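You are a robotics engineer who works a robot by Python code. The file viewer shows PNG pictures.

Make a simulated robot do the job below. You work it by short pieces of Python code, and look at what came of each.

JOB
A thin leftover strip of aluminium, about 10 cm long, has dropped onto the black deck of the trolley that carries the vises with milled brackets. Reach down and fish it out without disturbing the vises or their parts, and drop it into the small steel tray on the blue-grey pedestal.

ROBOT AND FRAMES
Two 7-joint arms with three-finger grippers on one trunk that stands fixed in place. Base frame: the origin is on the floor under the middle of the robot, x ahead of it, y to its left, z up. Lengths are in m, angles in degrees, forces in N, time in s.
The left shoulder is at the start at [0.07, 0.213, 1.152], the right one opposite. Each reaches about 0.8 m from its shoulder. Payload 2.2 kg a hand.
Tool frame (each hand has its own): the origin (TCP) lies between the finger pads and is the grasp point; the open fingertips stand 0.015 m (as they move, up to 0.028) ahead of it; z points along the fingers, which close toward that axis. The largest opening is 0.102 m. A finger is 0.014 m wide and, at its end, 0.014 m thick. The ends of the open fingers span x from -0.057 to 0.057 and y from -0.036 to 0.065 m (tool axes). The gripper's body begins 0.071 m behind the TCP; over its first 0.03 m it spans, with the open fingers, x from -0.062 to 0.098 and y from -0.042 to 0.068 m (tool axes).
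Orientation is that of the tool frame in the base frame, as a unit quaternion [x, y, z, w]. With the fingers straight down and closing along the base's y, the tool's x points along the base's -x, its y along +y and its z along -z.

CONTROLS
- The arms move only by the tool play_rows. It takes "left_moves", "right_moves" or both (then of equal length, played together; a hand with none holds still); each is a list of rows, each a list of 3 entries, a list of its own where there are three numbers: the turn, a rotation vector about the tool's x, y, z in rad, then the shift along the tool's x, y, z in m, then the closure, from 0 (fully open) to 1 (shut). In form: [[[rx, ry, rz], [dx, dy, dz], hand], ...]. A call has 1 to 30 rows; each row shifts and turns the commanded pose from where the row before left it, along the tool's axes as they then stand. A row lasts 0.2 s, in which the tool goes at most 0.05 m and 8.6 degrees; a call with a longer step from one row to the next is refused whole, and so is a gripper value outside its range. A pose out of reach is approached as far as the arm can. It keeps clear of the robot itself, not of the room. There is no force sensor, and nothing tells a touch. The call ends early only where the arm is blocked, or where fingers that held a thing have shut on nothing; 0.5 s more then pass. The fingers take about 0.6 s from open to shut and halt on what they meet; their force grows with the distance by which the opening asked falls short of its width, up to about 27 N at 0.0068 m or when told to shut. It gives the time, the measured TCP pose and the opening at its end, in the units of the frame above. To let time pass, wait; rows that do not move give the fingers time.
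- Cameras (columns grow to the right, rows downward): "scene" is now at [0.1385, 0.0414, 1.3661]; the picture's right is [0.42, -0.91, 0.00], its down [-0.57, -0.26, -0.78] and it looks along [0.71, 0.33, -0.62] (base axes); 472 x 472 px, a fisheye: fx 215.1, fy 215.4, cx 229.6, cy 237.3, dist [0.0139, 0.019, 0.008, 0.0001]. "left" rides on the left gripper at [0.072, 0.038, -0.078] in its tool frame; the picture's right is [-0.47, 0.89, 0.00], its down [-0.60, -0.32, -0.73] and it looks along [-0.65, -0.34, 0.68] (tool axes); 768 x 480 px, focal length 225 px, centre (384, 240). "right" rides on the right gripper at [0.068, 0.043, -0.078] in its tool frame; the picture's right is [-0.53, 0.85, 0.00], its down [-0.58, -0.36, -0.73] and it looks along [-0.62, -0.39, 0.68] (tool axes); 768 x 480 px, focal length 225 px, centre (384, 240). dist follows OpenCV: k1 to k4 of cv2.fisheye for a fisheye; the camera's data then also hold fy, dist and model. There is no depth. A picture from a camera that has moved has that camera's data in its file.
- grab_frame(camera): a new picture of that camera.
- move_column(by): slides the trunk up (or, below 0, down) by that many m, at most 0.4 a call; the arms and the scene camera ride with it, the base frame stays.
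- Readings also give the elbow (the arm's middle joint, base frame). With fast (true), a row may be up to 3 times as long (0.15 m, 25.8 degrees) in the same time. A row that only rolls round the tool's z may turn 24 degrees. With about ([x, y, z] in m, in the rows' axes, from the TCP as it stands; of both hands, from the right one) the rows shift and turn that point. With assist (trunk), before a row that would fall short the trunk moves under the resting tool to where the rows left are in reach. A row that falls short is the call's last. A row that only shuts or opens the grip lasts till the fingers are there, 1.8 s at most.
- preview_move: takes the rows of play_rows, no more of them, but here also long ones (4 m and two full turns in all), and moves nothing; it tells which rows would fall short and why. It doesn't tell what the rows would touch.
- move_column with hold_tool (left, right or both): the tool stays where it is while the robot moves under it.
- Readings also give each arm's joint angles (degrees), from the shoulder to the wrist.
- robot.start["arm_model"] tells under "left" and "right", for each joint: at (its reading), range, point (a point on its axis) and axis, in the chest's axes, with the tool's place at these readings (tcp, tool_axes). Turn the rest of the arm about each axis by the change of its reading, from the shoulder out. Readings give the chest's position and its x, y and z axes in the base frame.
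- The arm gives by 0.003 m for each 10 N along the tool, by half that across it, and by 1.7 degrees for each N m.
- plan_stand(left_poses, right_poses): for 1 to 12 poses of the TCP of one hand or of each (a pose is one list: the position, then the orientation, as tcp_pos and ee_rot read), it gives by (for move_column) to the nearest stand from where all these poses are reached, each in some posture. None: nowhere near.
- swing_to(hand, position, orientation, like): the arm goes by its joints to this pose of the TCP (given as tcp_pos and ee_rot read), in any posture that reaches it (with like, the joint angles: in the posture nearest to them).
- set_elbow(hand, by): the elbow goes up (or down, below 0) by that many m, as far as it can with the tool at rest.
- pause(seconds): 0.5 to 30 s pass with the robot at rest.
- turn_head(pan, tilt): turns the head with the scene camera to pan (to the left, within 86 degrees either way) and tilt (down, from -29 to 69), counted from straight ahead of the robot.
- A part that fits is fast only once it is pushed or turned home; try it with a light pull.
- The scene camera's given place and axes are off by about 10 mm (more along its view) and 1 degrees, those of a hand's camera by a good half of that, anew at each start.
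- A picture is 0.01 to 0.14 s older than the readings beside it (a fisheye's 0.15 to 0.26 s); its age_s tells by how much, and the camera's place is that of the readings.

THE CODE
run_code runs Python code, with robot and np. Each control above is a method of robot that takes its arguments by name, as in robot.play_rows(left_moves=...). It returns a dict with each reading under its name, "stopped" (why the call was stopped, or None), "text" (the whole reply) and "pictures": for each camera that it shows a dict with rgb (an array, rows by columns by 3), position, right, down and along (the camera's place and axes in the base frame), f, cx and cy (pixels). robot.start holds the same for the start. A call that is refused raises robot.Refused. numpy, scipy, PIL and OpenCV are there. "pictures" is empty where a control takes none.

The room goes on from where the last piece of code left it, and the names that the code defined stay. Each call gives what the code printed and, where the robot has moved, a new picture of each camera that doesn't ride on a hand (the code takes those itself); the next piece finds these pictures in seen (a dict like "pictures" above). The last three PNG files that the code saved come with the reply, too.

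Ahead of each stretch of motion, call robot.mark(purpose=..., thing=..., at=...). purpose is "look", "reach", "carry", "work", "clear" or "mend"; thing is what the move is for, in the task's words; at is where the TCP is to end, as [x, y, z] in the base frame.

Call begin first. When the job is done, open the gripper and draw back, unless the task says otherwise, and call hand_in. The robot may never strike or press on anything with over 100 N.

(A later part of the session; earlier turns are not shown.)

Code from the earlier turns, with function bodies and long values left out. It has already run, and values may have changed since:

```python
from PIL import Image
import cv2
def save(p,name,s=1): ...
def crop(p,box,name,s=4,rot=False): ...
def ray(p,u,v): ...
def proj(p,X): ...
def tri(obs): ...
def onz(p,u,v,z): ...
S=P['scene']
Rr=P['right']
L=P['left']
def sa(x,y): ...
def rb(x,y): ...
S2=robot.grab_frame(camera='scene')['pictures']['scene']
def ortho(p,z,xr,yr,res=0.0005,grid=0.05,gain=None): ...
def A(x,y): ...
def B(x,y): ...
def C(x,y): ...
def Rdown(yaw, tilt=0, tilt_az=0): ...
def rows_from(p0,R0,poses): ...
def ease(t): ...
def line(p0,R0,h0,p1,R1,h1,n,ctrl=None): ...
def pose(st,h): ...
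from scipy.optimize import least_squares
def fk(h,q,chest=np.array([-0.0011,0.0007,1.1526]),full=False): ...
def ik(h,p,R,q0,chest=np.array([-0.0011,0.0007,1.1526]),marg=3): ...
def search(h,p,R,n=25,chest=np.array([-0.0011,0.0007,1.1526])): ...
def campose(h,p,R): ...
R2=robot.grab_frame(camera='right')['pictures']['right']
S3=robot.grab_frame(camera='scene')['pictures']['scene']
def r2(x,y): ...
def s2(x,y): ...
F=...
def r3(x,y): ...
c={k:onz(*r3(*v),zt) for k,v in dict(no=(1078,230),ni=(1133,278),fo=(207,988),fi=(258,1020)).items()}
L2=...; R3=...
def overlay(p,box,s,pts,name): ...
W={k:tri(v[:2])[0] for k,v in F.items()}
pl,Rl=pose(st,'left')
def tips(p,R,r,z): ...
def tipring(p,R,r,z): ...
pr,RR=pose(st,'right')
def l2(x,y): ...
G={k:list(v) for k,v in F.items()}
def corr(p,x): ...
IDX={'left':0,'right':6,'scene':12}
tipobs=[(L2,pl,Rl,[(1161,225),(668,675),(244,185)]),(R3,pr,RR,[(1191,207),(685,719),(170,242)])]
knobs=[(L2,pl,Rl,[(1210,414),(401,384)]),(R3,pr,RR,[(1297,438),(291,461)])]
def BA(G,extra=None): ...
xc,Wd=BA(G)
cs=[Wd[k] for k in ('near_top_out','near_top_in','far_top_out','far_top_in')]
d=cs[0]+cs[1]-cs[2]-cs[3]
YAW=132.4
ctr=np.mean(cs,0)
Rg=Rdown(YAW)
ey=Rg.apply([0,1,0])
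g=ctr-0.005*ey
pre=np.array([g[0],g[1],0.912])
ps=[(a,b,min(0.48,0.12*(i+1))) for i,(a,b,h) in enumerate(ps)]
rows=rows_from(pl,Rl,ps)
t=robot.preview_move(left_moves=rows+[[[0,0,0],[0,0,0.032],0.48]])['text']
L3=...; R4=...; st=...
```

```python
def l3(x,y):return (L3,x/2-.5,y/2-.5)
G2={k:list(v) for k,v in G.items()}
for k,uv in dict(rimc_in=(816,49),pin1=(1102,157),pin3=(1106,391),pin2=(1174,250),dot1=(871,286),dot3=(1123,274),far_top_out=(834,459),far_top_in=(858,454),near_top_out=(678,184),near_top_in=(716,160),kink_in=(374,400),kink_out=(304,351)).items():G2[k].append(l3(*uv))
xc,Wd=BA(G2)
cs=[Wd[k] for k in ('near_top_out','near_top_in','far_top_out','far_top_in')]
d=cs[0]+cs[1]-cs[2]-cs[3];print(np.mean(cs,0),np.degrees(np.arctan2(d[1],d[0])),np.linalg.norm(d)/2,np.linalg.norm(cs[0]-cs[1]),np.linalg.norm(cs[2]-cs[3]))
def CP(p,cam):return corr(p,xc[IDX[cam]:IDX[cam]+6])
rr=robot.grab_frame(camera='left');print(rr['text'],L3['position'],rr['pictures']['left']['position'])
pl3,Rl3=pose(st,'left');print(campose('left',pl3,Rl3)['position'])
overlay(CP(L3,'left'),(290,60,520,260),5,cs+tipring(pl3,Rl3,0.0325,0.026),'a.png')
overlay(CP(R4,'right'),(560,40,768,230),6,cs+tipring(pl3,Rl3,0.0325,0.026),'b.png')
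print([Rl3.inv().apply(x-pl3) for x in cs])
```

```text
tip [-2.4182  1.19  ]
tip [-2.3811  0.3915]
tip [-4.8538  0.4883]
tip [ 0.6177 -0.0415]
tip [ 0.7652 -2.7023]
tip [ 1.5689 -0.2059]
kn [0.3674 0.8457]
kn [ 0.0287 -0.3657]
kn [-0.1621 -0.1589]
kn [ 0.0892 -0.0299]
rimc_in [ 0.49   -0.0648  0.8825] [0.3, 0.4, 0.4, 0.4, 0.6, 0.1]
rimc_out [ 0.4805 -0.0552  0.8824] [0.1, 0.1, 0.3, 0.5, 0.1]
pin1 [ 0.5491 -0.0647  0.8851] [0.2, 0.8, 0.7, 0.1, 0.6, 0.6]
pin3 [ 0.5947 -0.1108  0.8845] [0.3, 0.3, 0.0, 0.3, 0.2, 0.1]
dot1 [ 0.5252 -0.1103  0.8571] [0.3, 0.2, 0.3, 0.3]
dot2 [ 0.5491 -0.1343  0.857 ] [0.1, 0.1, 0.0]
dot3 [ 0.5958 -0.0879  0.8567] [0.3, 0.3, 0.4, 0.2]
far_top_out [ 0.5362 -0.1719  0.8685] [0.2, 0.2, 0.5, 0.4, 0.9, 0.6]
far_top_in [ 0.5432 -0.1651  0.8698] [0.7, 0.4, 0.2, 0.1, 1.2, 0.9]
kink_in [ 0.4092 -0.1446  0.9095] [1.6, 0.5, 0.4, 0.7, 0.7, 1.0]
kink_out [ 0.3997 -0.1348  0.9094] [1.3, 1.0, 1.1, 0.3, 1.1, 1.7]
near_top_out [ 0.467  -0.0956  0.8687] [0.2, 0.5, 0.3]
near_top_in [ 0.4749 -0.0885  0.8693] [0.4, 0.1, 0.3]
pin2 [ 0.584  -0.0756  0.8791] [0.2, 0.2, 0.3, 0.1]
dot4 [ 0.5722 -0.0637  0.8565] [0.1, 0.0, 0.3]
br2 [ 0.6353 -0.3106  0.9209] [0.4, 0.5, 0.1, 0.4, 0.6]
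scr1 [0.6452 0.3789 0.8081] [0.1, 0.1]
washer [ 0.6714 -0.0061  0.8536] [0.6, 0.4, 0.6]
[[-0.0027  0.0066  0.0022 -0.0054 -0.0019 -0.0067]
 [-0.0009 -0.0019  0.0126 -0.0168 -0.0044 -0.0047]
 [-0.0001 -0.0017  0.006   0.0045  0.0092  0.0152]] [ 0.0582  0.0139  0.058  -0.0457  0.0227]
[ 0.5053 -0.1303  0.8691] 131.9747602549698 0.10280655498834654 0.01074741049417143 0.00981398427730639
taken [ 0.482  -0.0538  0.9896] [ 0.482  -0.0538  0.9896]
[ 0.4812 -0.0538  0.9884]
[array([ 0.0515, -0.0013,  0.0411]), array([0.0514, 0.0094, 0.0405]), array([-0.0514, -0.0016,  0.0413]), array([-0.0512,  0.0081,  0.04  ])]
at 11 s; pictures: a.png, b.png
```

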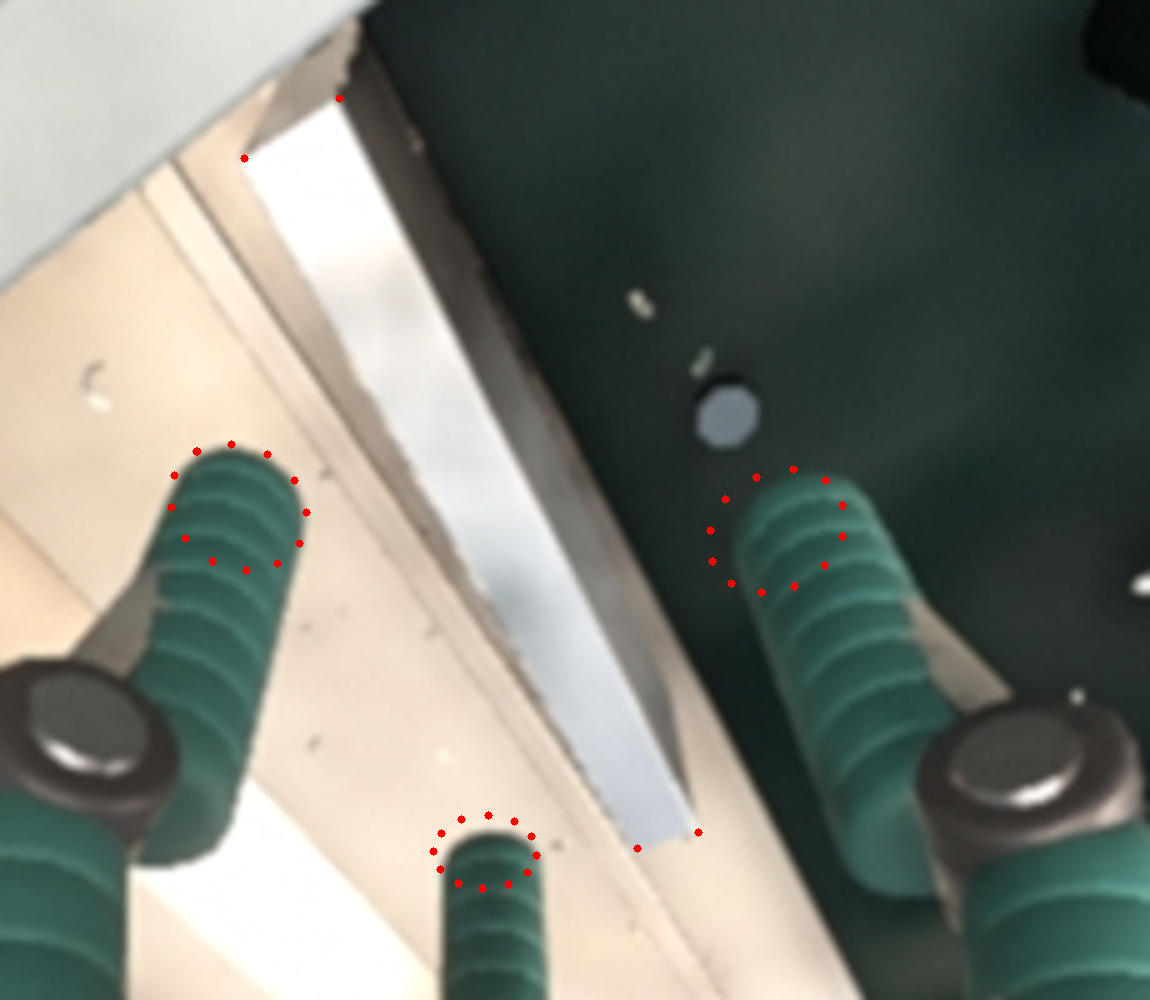

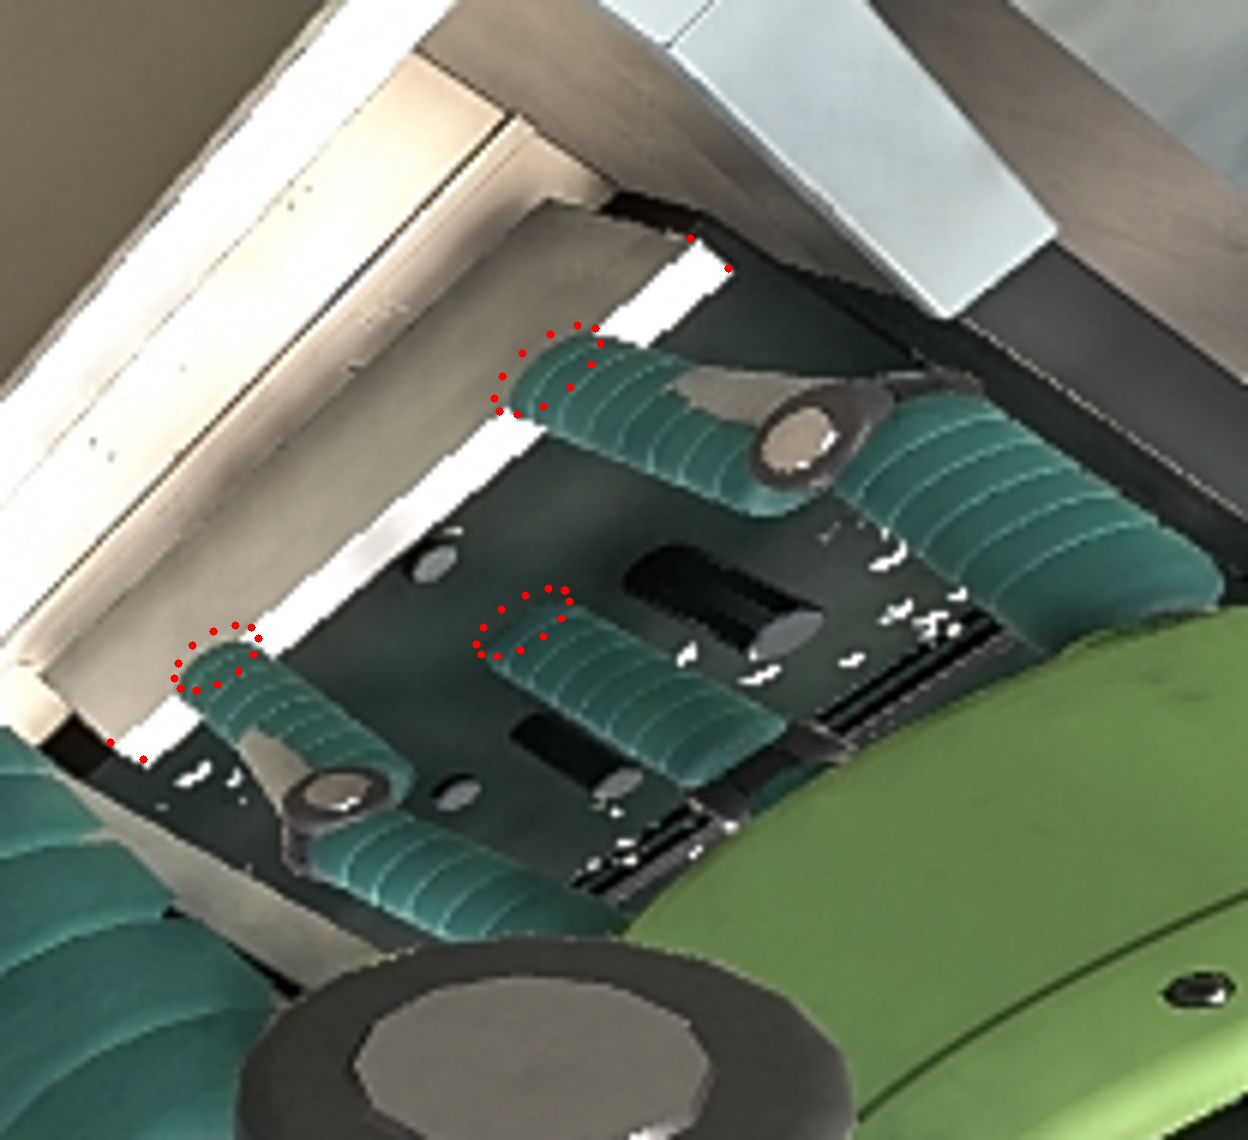

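```python
goal=pl3+Rl3.apply([0,-0.0015,0.0252])
robot.mark(purpose="reach",thing="strip of aluminium",at=goal.tolist())
fr=[0.25,0.35,0.25,0.11,0.04];hs=[0.51,0.55,0.58,0.60,0.62]
rows=[[[0,0,0],[0,-0.0015*f,0.0252*f],h] for f,h in zip(fr,hs)]
rows+=[[[0,0,0],[0,0,0],h] for h in (0.72,1.0)]
st=robot.play_rows(left_moves=rows);print(st['text'],goal)
L4=robot.grab_frame(camera='left')['pictures']['left'];R5=robot.grab_frame(camera='right')['pictures']['right']
crop(L4,(270,50,540,300),'a.png',4.5);crop(R5,(560,40,768,230),'b.png',6)
```

```text
time_s: 13.5
left_tcp_pos: [0.5029, -0.1324, 0.8864]
left_ee_rot: [0.403, 0.915, 0.001, 0.0]
left_opening: 0.0159
left_joint angles: [82.8, -16.4, -89.5, 46.2, 83.2, -87.1, 15.2]
left_elbow: [0.3487, 0.1023, 1.1173]
right_tcp_pos: [0.3492, -0.3703, 1.0809]
right_ee_rot: [-0.062, 0.998, 0.0, 0.002]
right_opening: 0.0995
right_joint angles: [115.1, 82.4, -87.7, 117.6, -73.8, 112.0, -148.7]
right_elbow: [0.1334, -0.508, 1.1822]
left joints allow a turn about the tool's z of: [180.0, -160.0]
trunk travel left (down, up): [-0.69, 0.25]
chest position: [-0.0003, 0.0002, 1.1531]
chest axes: [[1.0, 0.0, 0.0], [0.0, 1.0, -0.0001], [0.0, 0.0001, 1.0]]
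head pan, tilt: [-12.0, 46.0] [ 0.5016 -0.1338  0.8846]
at 14 s; pictures: scene, a.png, b.png
```

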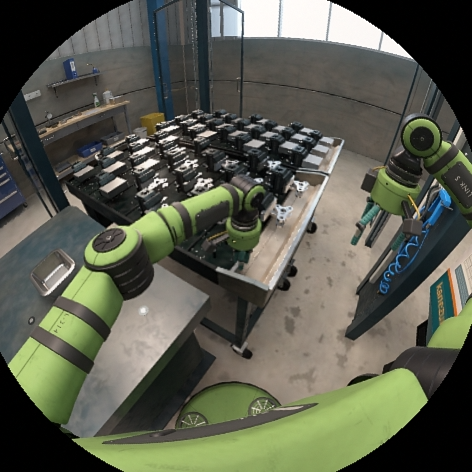

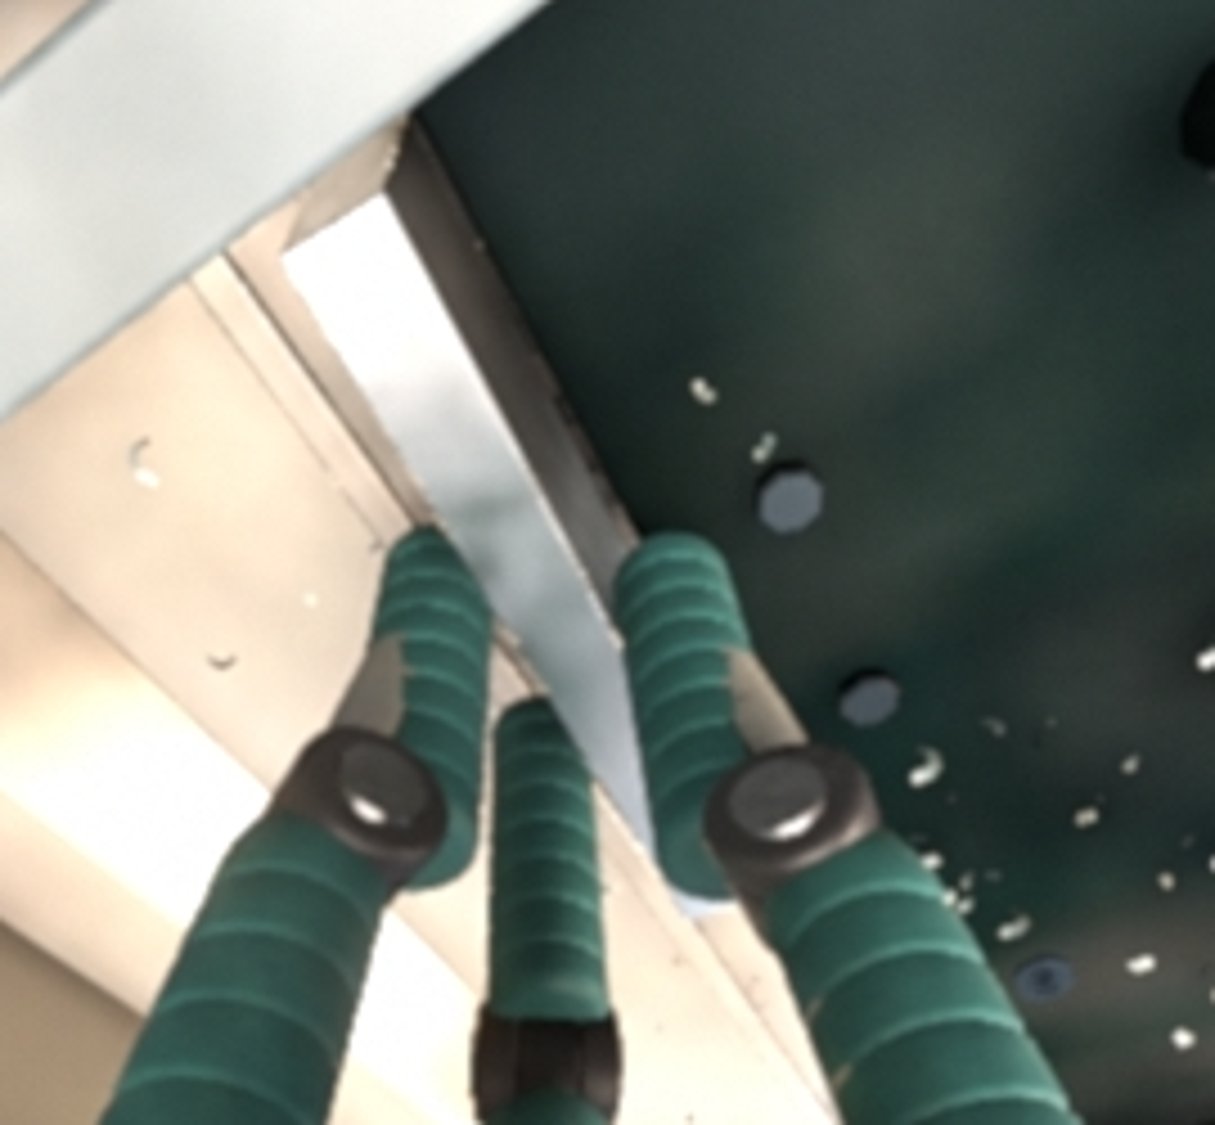

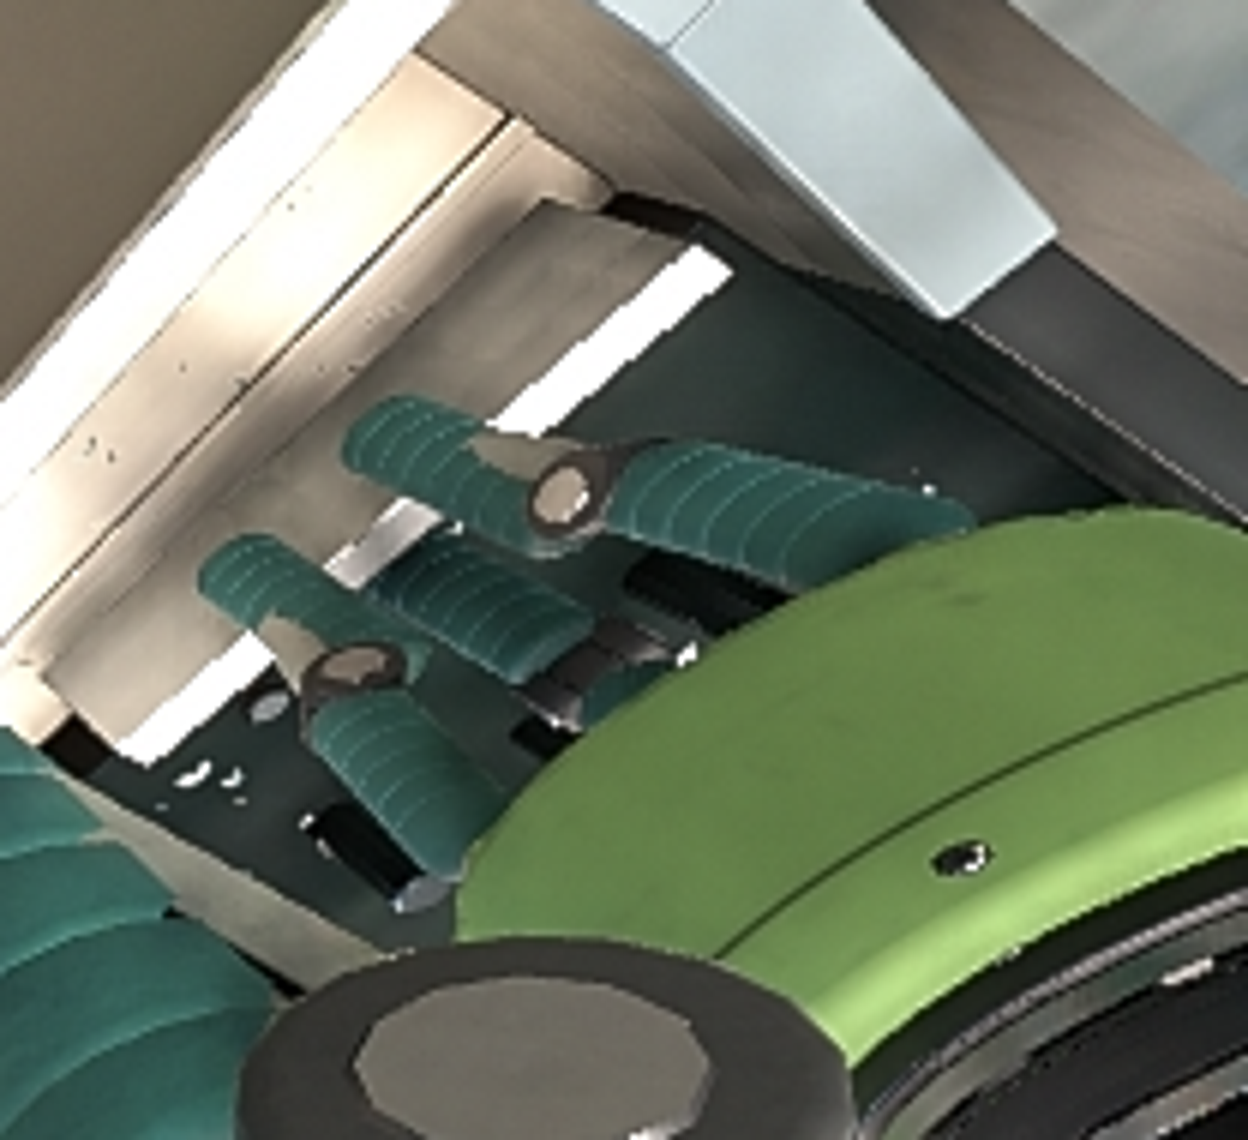

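```python
p0,R0=pose(st,'left')
up=p0+R0.apply([0,-0.002,-0.09])
robot.mark(purpose="carry",thing="strip of aluminium",at=up.tolist())
st=robot.play_rows(left_moves=rows_from(p0,R0,line(p0,R0,1,up,R0,1,7)));print(st['text'])
L5=robot.grab_frame(camera='left')['pictures']['left'];R6=robot.grab_frame(camera='right')['pictures']['right']
save(L5,'a.png',1.7);crop(R6,(540,40,768,290),'b.png',4)
# tray with calibrated cameras
ims=[np.hstack([ortho(CP(p,cam),z,(0.42,0.72),(0.36,0.66),res=0.0007) for p,cam in ((S,'scene'),(S2,'scene'),(L,'left'))]) for z in (0.865,0.81)]
Image.fromarray(np.vstack(ims)).save('c.png')
def T(*o):return tri([(CP(p,p['cam']),u,v) for p,u,v in o])
print('floor corner',T(A(262,472),B(325,655),C(660,288)))
print('near-left',T(A(205,650),B(335,850),C(465,100)))
print('far-left',T(A(150,320),B(135,560),C(900,260)))
print('near-right',T(A(790,465),B(770,395),C(122,650)))
print('screw2',T((S,581/2.5-.5,802/2.5-.5),(L,572/2-.5,274/2-.5)))
```

```text
time_s: 15.5
left_tcp_pos: [0.4988, -0.1337, 0.9746]
left_ee_rot: [0.403, 0.915, 0.0, 0.0]
left_opening: 0.0159
left_joint angles: [91.2, -15.9, -82.7, 48.3, 86.2, -96.0, 16.6]
left_elbow: [0.3536, 0.1026, 1.16]
right_tcp_pos: [0.3495, -0.3704, 1.0808]
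right_ee_rot: [-0.062, 0.998, 0.0, 0.002]
right_opening: 0.0995
right_joint angles: [115.1, 82.4, -87.7, 117.6, -73.8, 112.1, -148.7]
right_elbow: [0.1334, -0.508, 1.1822]
left joints allow a turn about the tool's z of: [180.0, -150.0]
trunk travel left (down, up): [-0.69, 0.25]
chest position: [-0.0001, 0.0001, 1.1531]
chest axes: [[1.0, 0.0, -0.0002], [0.0, 1.0, 0.0], [0.0002, 0.0, 1.0]]
head pan, tilt: [-12.0, 46.0]
floor corner (array([0.5783, 0.5708, 0.8274]), [0.0017, 0.0015, 0.0002])
near-left (array([0.4961, 0.5138, 0.8549]), [0.0019, 0.0024, 0.0006])
far-left (array([0.5745, 0.598 , 0.8755]), [0.0008, 0.0035, 0.0036])
near-right (array([0.5992, 0.4018, 0.8707]), [0.0023, 0.003, 0.0053])
screw2 (array([0.4359, 0.1707, 0.8042]), [0.0007, 0.0007])
at 16 s; pictures: scene, a.png, b.png, c.png
```

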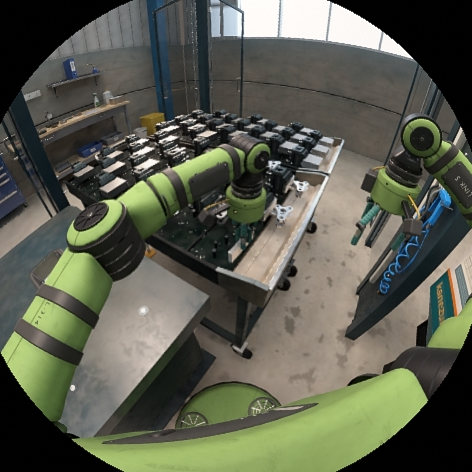

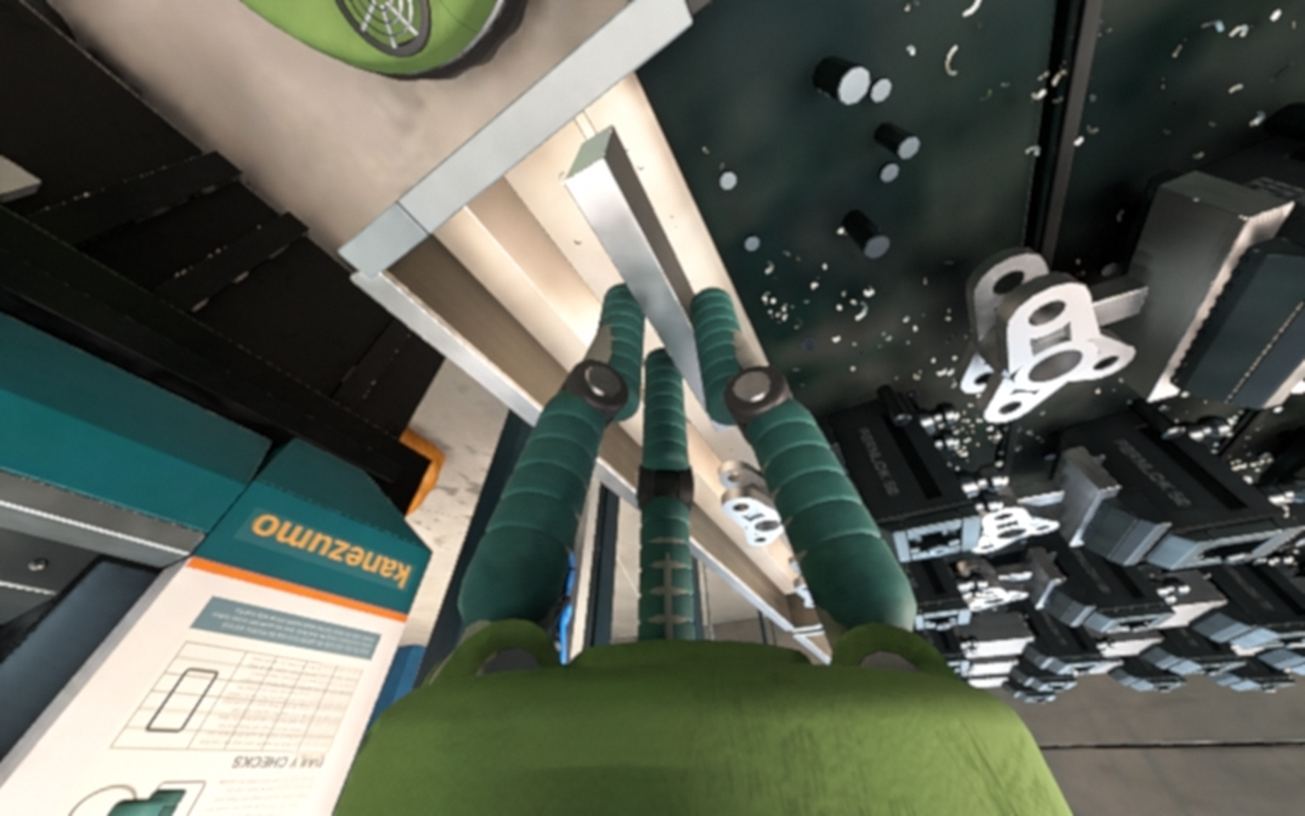

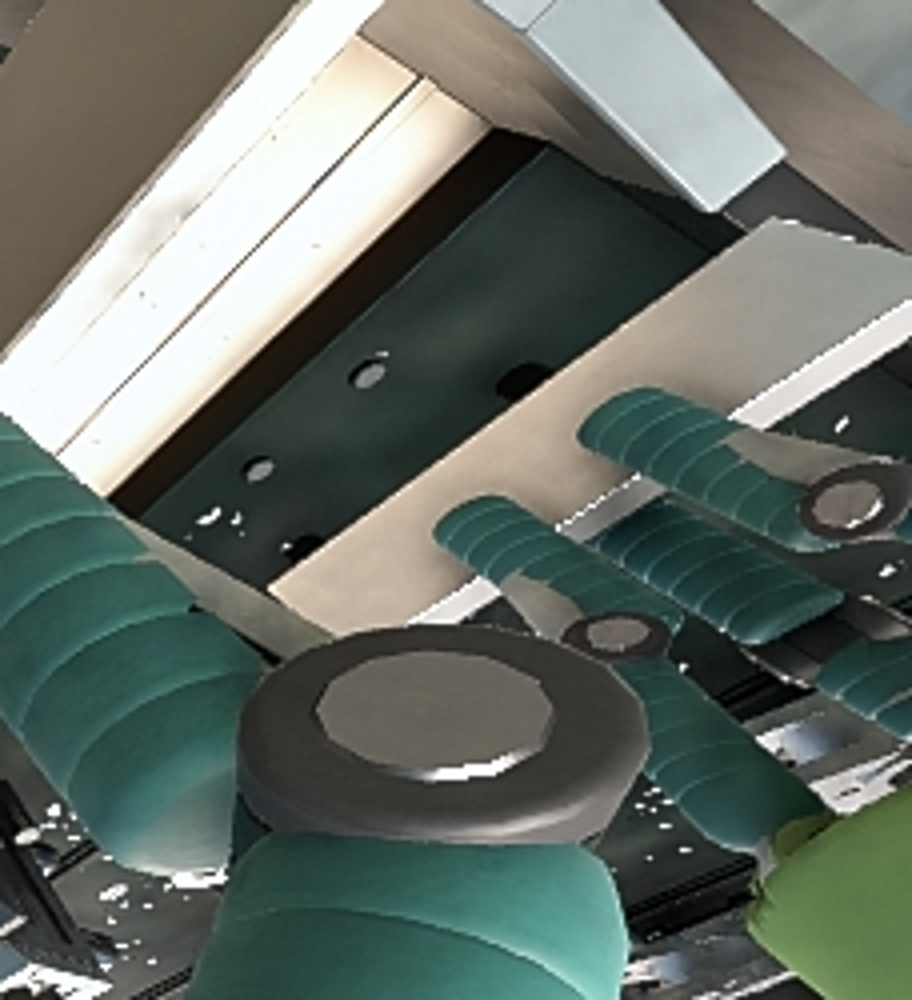

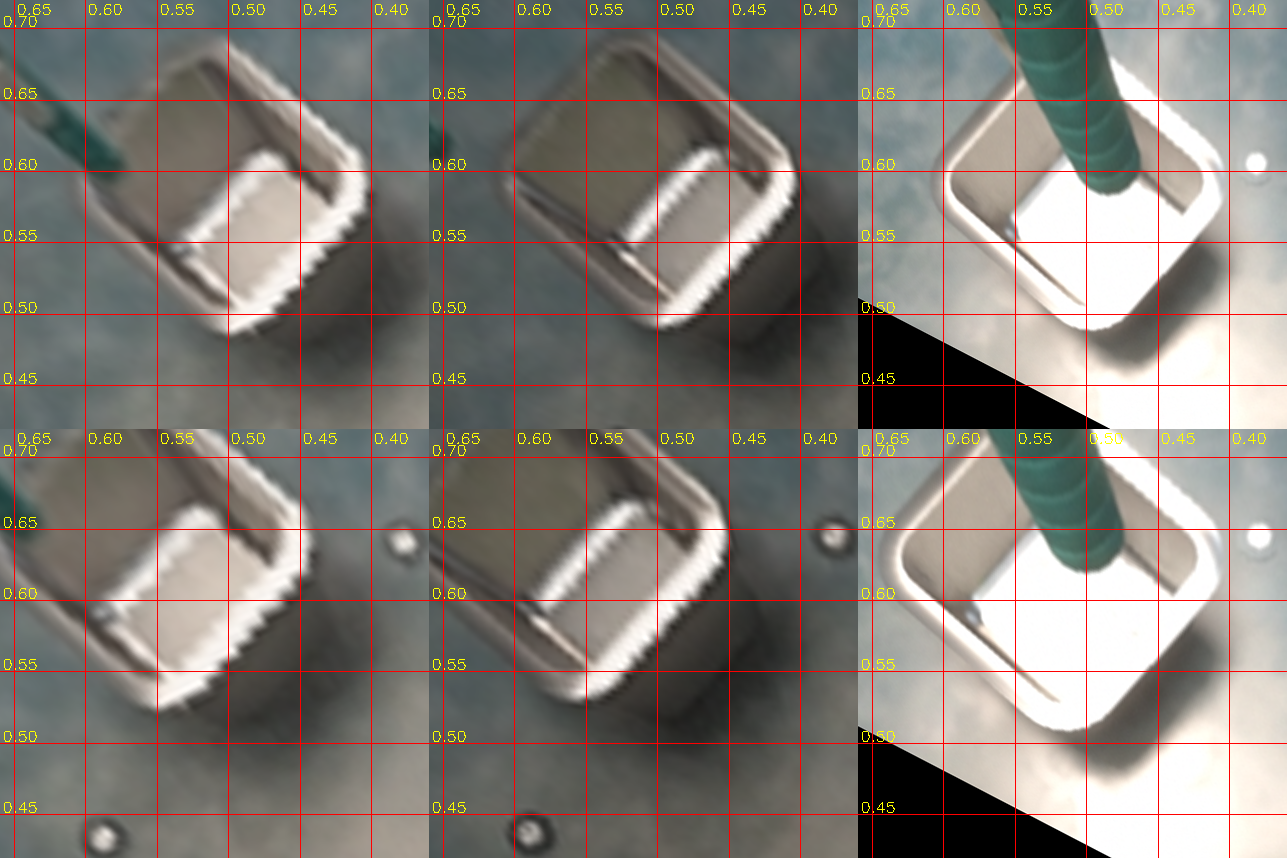

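```python
p0,R0=pose(st,'left')
tc=np.array([0.590,0.504,0.812])
for tilt in (5,10,15):
    Rt=Rdown(133,tilt,43)
    rel=tc-Rt.apply([0,0.004,0.049]);ov=rel+[0,0,0.09]
    ps=line(p0,R0,1,ov,Rt,1,22,ctrl=[[0.51,0.05,0.99],[0.55,0.36,0.99]])
    rows=rows_from(p0,R0,ps+line(ov,Rt,1,rel,Rt,1,6))
    print(tilt,rel,max(np.linalg.norm(x[1]) for x in rows),robot.preview_move(left_moves=rows)['text'],ik('left',rel,Rt,np.array([85,40,-85,40,85,-80,-40.])))
```

```text
5 [0.584  0.4984 0.8605] 0.04866795604314346 every row is in reach (array([ 79.7719,  42.1529, -85.5441,  29.2116,  85.8792, -77.881 ,
       -59.6919]), np.float64(3.7314913249744784e-07))
10 [0.5809 0.4955 0.8596] 0.04852562913398979 every row is in reach (array([ 78.5402,  50.1226, -85.9192,  47.1921,  81.164 , -73.9553,
       -48.6169]), np.float64(3.5790030688434166e-06))
15 [0.5779 0.4927 0.8583] 0.048387168605897986 every row is in reach (array([ 77.0383,  54.8192, -85.6029,  58.5162,  75.3791, -70.7568,
       -40.4991]), np.float64(1.564503388177431e-06))
at 16 s; pictures: scene
```

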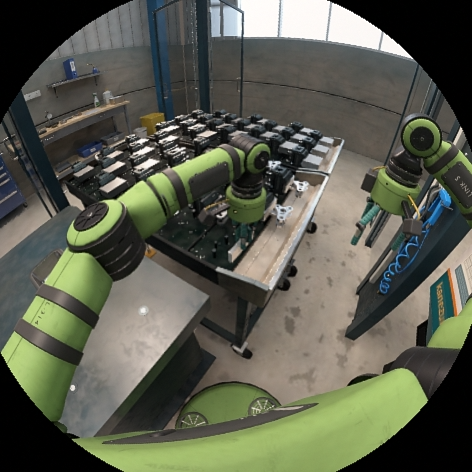

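```python
Rt=Rdown(133,9,43)
rel=tc-Rt.apply([0,0.004,0.049]);ov=rel+[0,0,0.09]
ps=line(p0,R0,1,ov,Rt,1,23,ctrl=[[0.51,0.05,0.99],[0.55,0.36,0.99]])
robot.mark(purpose="carry",thing="strip of aluminium to the steel tray",at=ov.tolist())
st=robot.play_rows(left_moves=rows_from(p0,R0,ps));print(st['text'],ov)
L6=robot.grab_frame(camera='left')['pictures']['left'];L6['cam']='left'
save(L6,'a.png',2)
ims=[np.hstack([ortho(CP(p,cam),z,(0.45,0.72),(0.36,0.63),res=0.0006) for p,cam in ((S,'scene'),(L,'left'),(L6,'left'))]) for z in (0.868,0.81)]
Image.fromarray(np.vstack(ims)).save('c.png')
```

```text
time_s: 20.6
left_tcp_pos: [0.582, 0.4962, 0.9507]
left_ee_rot: [0.399, 0.914, 0.07, 0.033]
left_opening: 0.0001
left_joint angles: [87.8, 51.2, -83.2, 48.3, 80.1, -85.9, -50.2]
left_elbow: [0.2817, 0.432, 1.1498]
right_tcp_pos: [0.3493, -0.3704, 1.0808]
right_ee_rot: [-0.062, 0.998, 0.0, 0.002]
right_opening: 0.0995
right_joint angles: [114.9, 82.5, -87.9, 117.8, -74.0, 111.7, -148.8]
right_elbow: [0.1302, -0.508, 1.1851]
left joints allow a turn about the tool's z of: [120.0, -220.0]
trunk travel left (down, up): [-0.69, 0.25]
chest position: [0.0005, -0.0006, 1.1541]
chest axes: [[1.0, 0.0, 0.0], [0.0, 1.0, 0.0], [0.0, 0.0, 1.0]]
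head pan, tilt: [-12.0, 46.0] [0.5815 0.4961 0.9498]
at 21 s; pictures: scene, a.png, c.png
```

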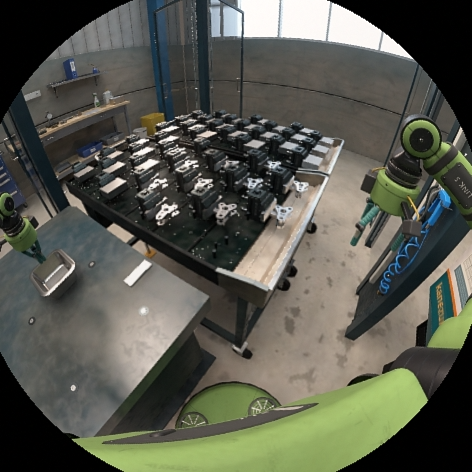

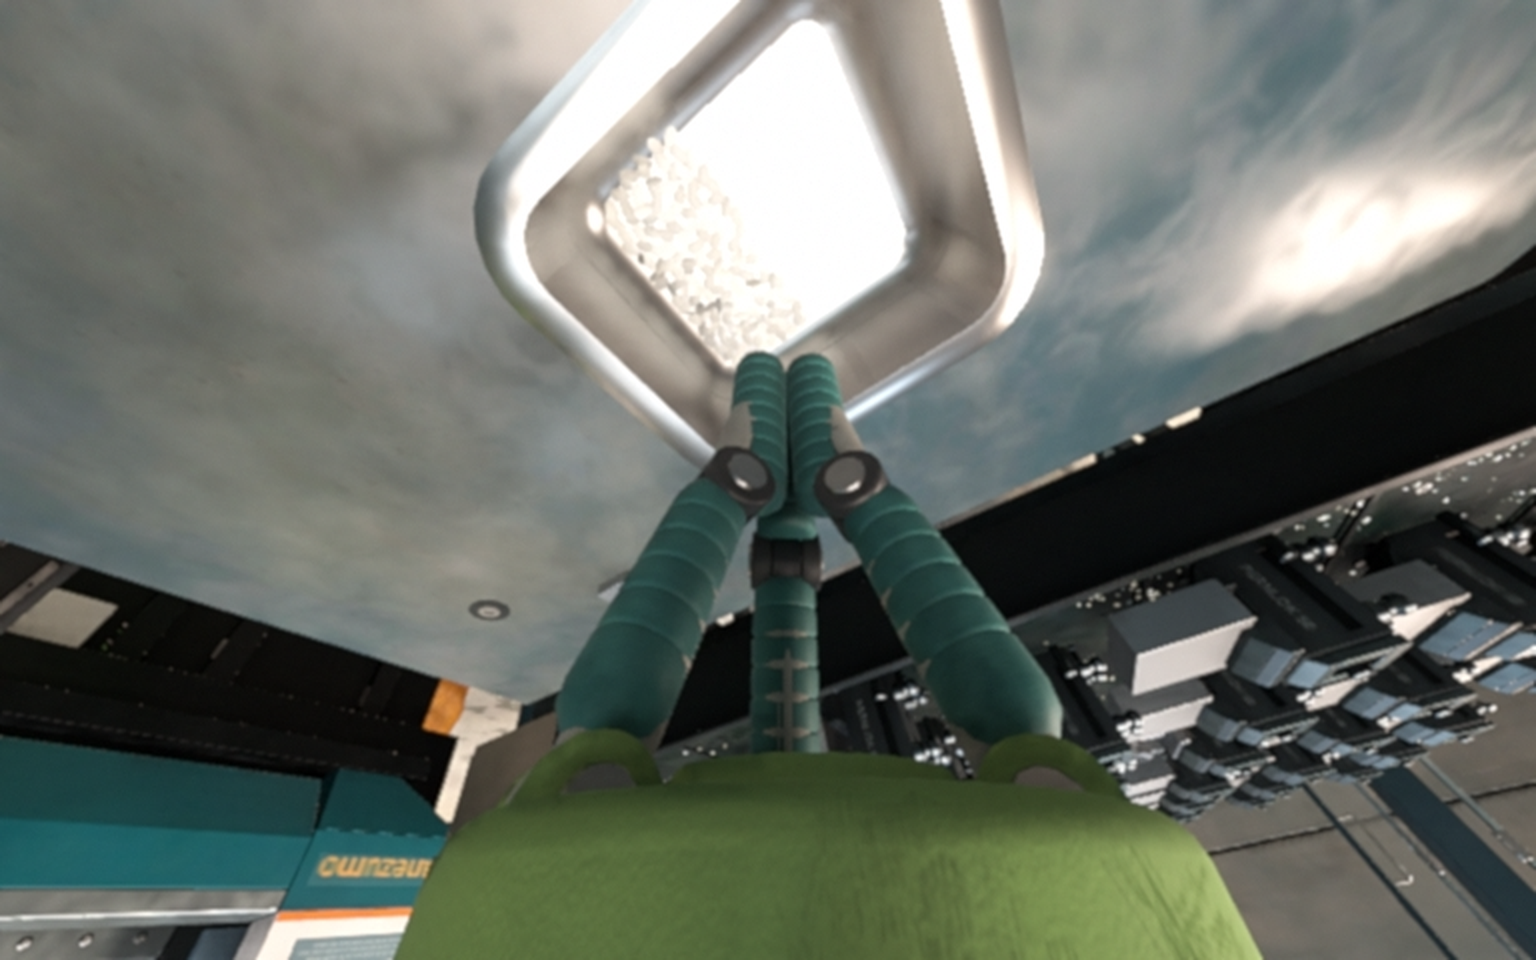

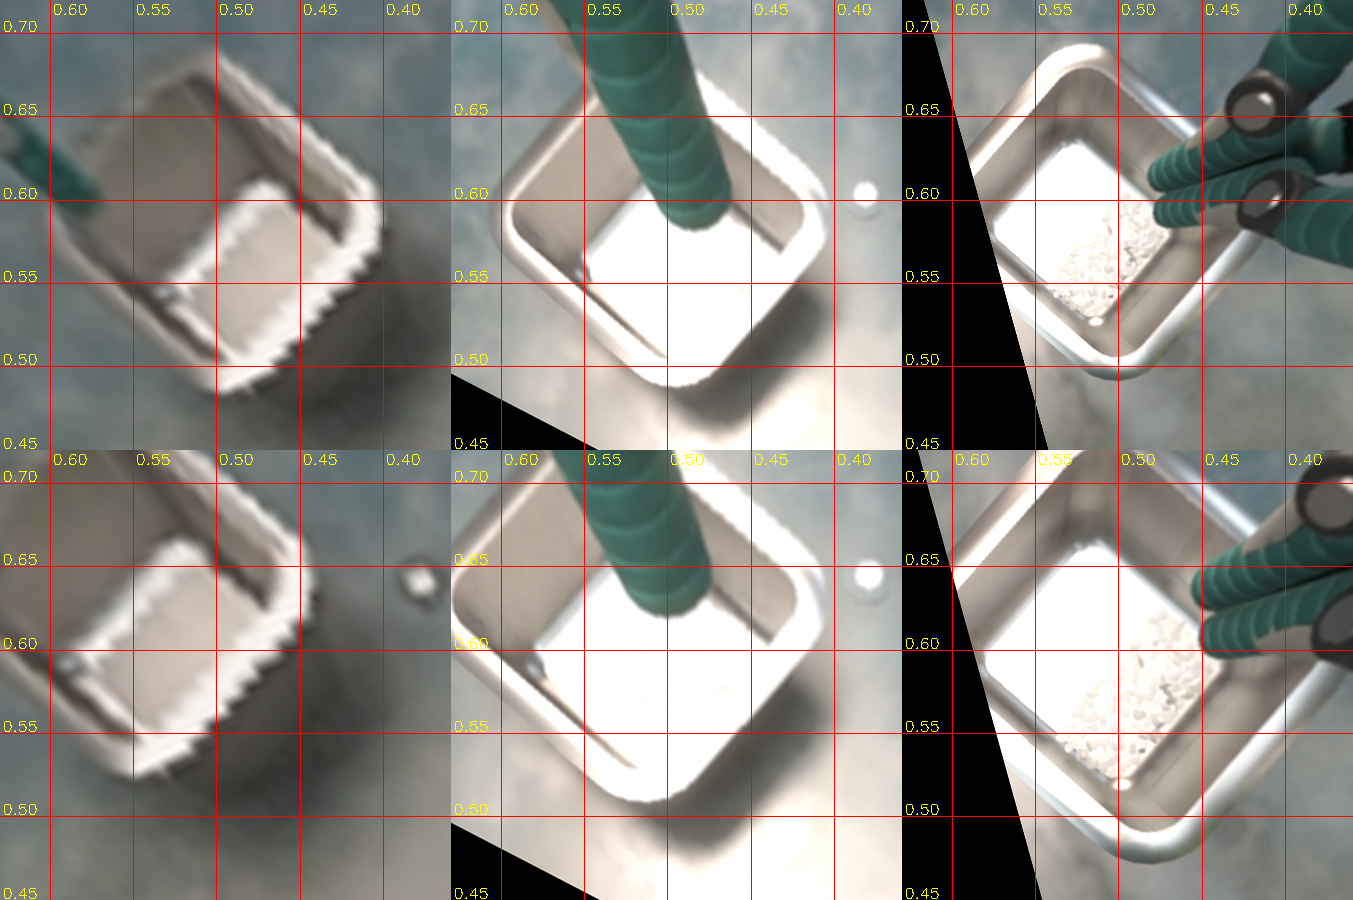

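```python
S4=robot.grab_frame(camera='scene')['pictures']['scene'];S4['cam']='scene'
print('screw2',T((S,581/2.5-.5,802/2.5-.5),(L,572/2-.5,274/2-.5),(L6,489/2-.5,609/2-.5),(S4,142.7,310.3)))
crop(S4,(105,240,175,320),'a.png',13)
Image.fromarray(np.hstack([ortho(CP(p,p['cam']),0.813,(0.38,0.70),(0.05,0.40),res=0.0005) for p in (S4,L6)])).save('b.png')
a=np.hstack([p['rgb'][60:280,310:460] for p in (L4,L5)]);Image.fromarray(a).resize((1500,1100),Image.BICUBIC).save('c.png')
```

```text
screw2 (array([0.4367, 0.1712, 0.8027]), [0.0007, 0.0015, 0.0018, 0.0018])
at 21 s; pictures: a.png, b.png, c.png
```

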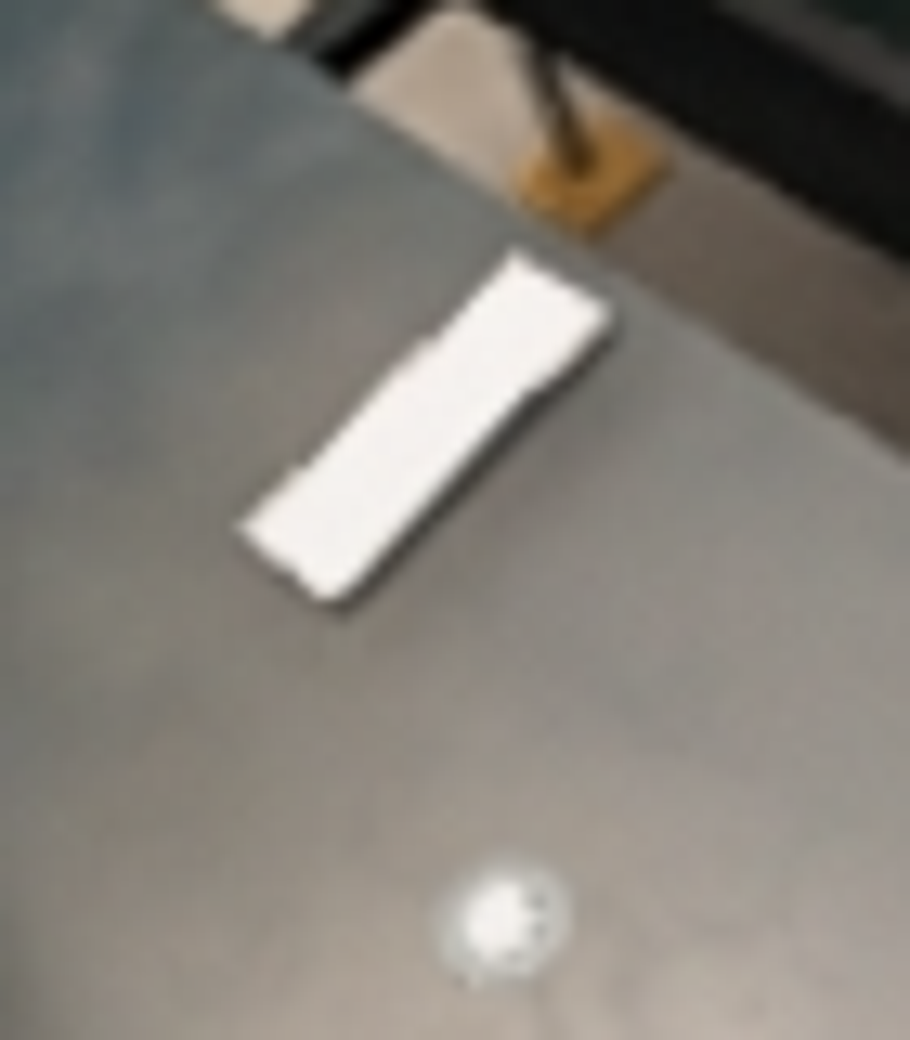

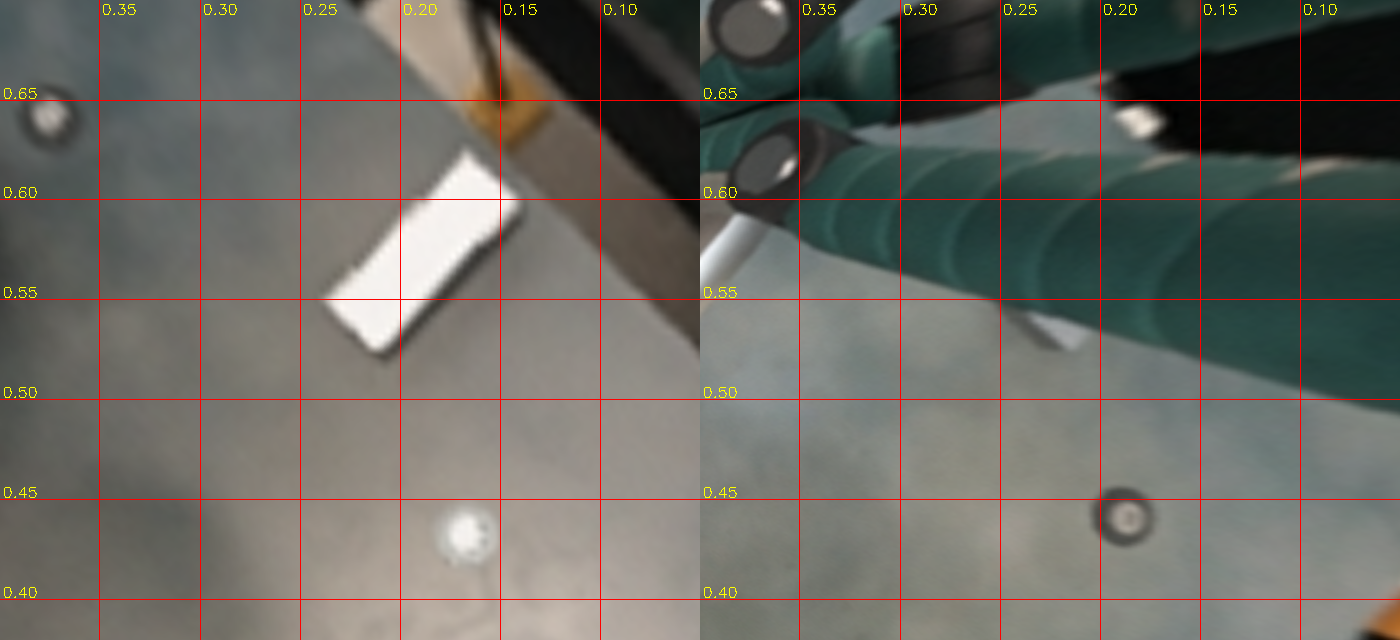

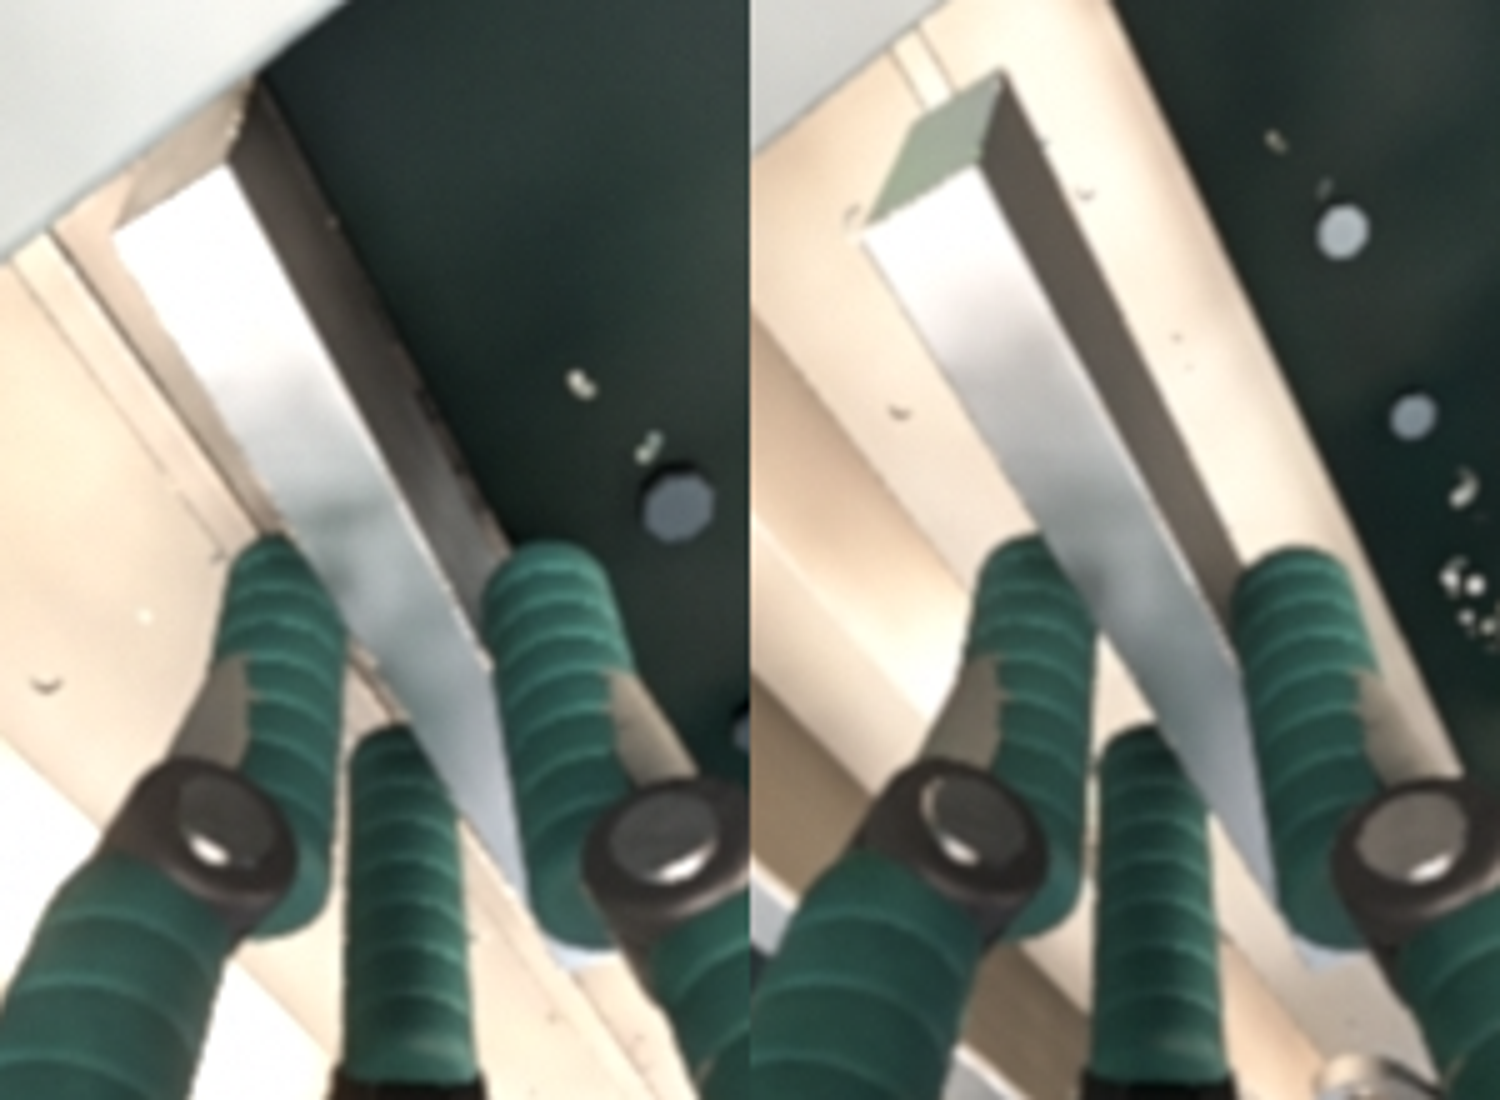

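```python
S4c=CP(S4,'scene')
k=[onz(S4c,105+x/13-.5,240+y/13-.5,0.811) for x,y in ((515,250),(615,308),(330,606),(235,528))]
c2=np.mean(k,0);d=k[2]+k[3]-k[0]-k[1];Y2=np.degrees(np.arctan2(d[1],d[0]));print(c2,Y2,np.linalg.norm(d)/2,np.linalg.norm(k[0]-k[1]))
Rg=Rdown(Y2);pre=c2-Rg.apply([0,0.0075,0]);pre[2]=0.86
p0,R0=pose(st,'left')
ps=line(p0,R0,1,pre,Rg,0.25,15,ctrl=[[0.578,0.36,0.955],[pre[0],pre[1],0.95]])
ps=[(a,b,max(0.25,1-0.09*(i+1))) for i,(a,b,h) in enumerate(ps)]
rows=rows_from(p0,R0,ps)
t=robot.preview_move(left_moves=rows+[[[0,0,0],[0,0,0.035],0.25]])['text'];print(t,max(np.linalg.norm(x[1]) for x in rows))
if 'every row' in t:
    robot.mark(purpose="mend",thing="strip of aluminium, fallen on the pedestal",at=pre.tolist())
    st=robot.play_rows(left_moves=rows);print(st['text'],pre)
    L7=robot.grab_frame(camera='left')['pictures']['left'];L7['cam']='left'
    save(L7,'a.png',2);crop(L7,(300,60,500,260),'b.png',6)
```

```text
[0.5763 0.19   0.811 ] 136.59876818542472 0.10563815577675538 0.03741106728779748
every row is in reach 0.03940487996175049
time_s: 23.9
left_tcp_pos: [0.5723, 0.1844, 0.8593]
left_ee_rot: [0.369, 0.929, 0.003, -0.002]
left_opening: 0.0745
left_joint angles: [78.8, 29.6, -86.1, 69.3, 81.2, -85.5, -3.8]
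left_elbow: [0.3408, 0.3389, 1.0999]
right_tcp_pos: [0.3494, -0.3704, 1.0808]
right_ee_rot: [-0.062, 0.998, 0.0, 0.002]
right_opening: 0.0995
right_joint angles: [117.8, 82.3, -90.5, 117.5, -73.6, 111.8, -148.8]
right_elbow: [0.1304, -0.5096, 1.185]
left joints allow a turn about the tool's z of: [160.0, -180.0]
trunk travel left (down, up): [-0.69, 0.25]
chest position: [0.0003, -0.0004, 1.1513]
chest axes: [[1.0, 0.0, -0.0001], [0.0, 1.0, 0.0], [0.0001, 0.0, 1.0]]
head pan, tilt: [-12.0, 46.0] [0.5712 0.1846 0.86  ]
at 24 s; pictures: scene, a.png, b.png
```

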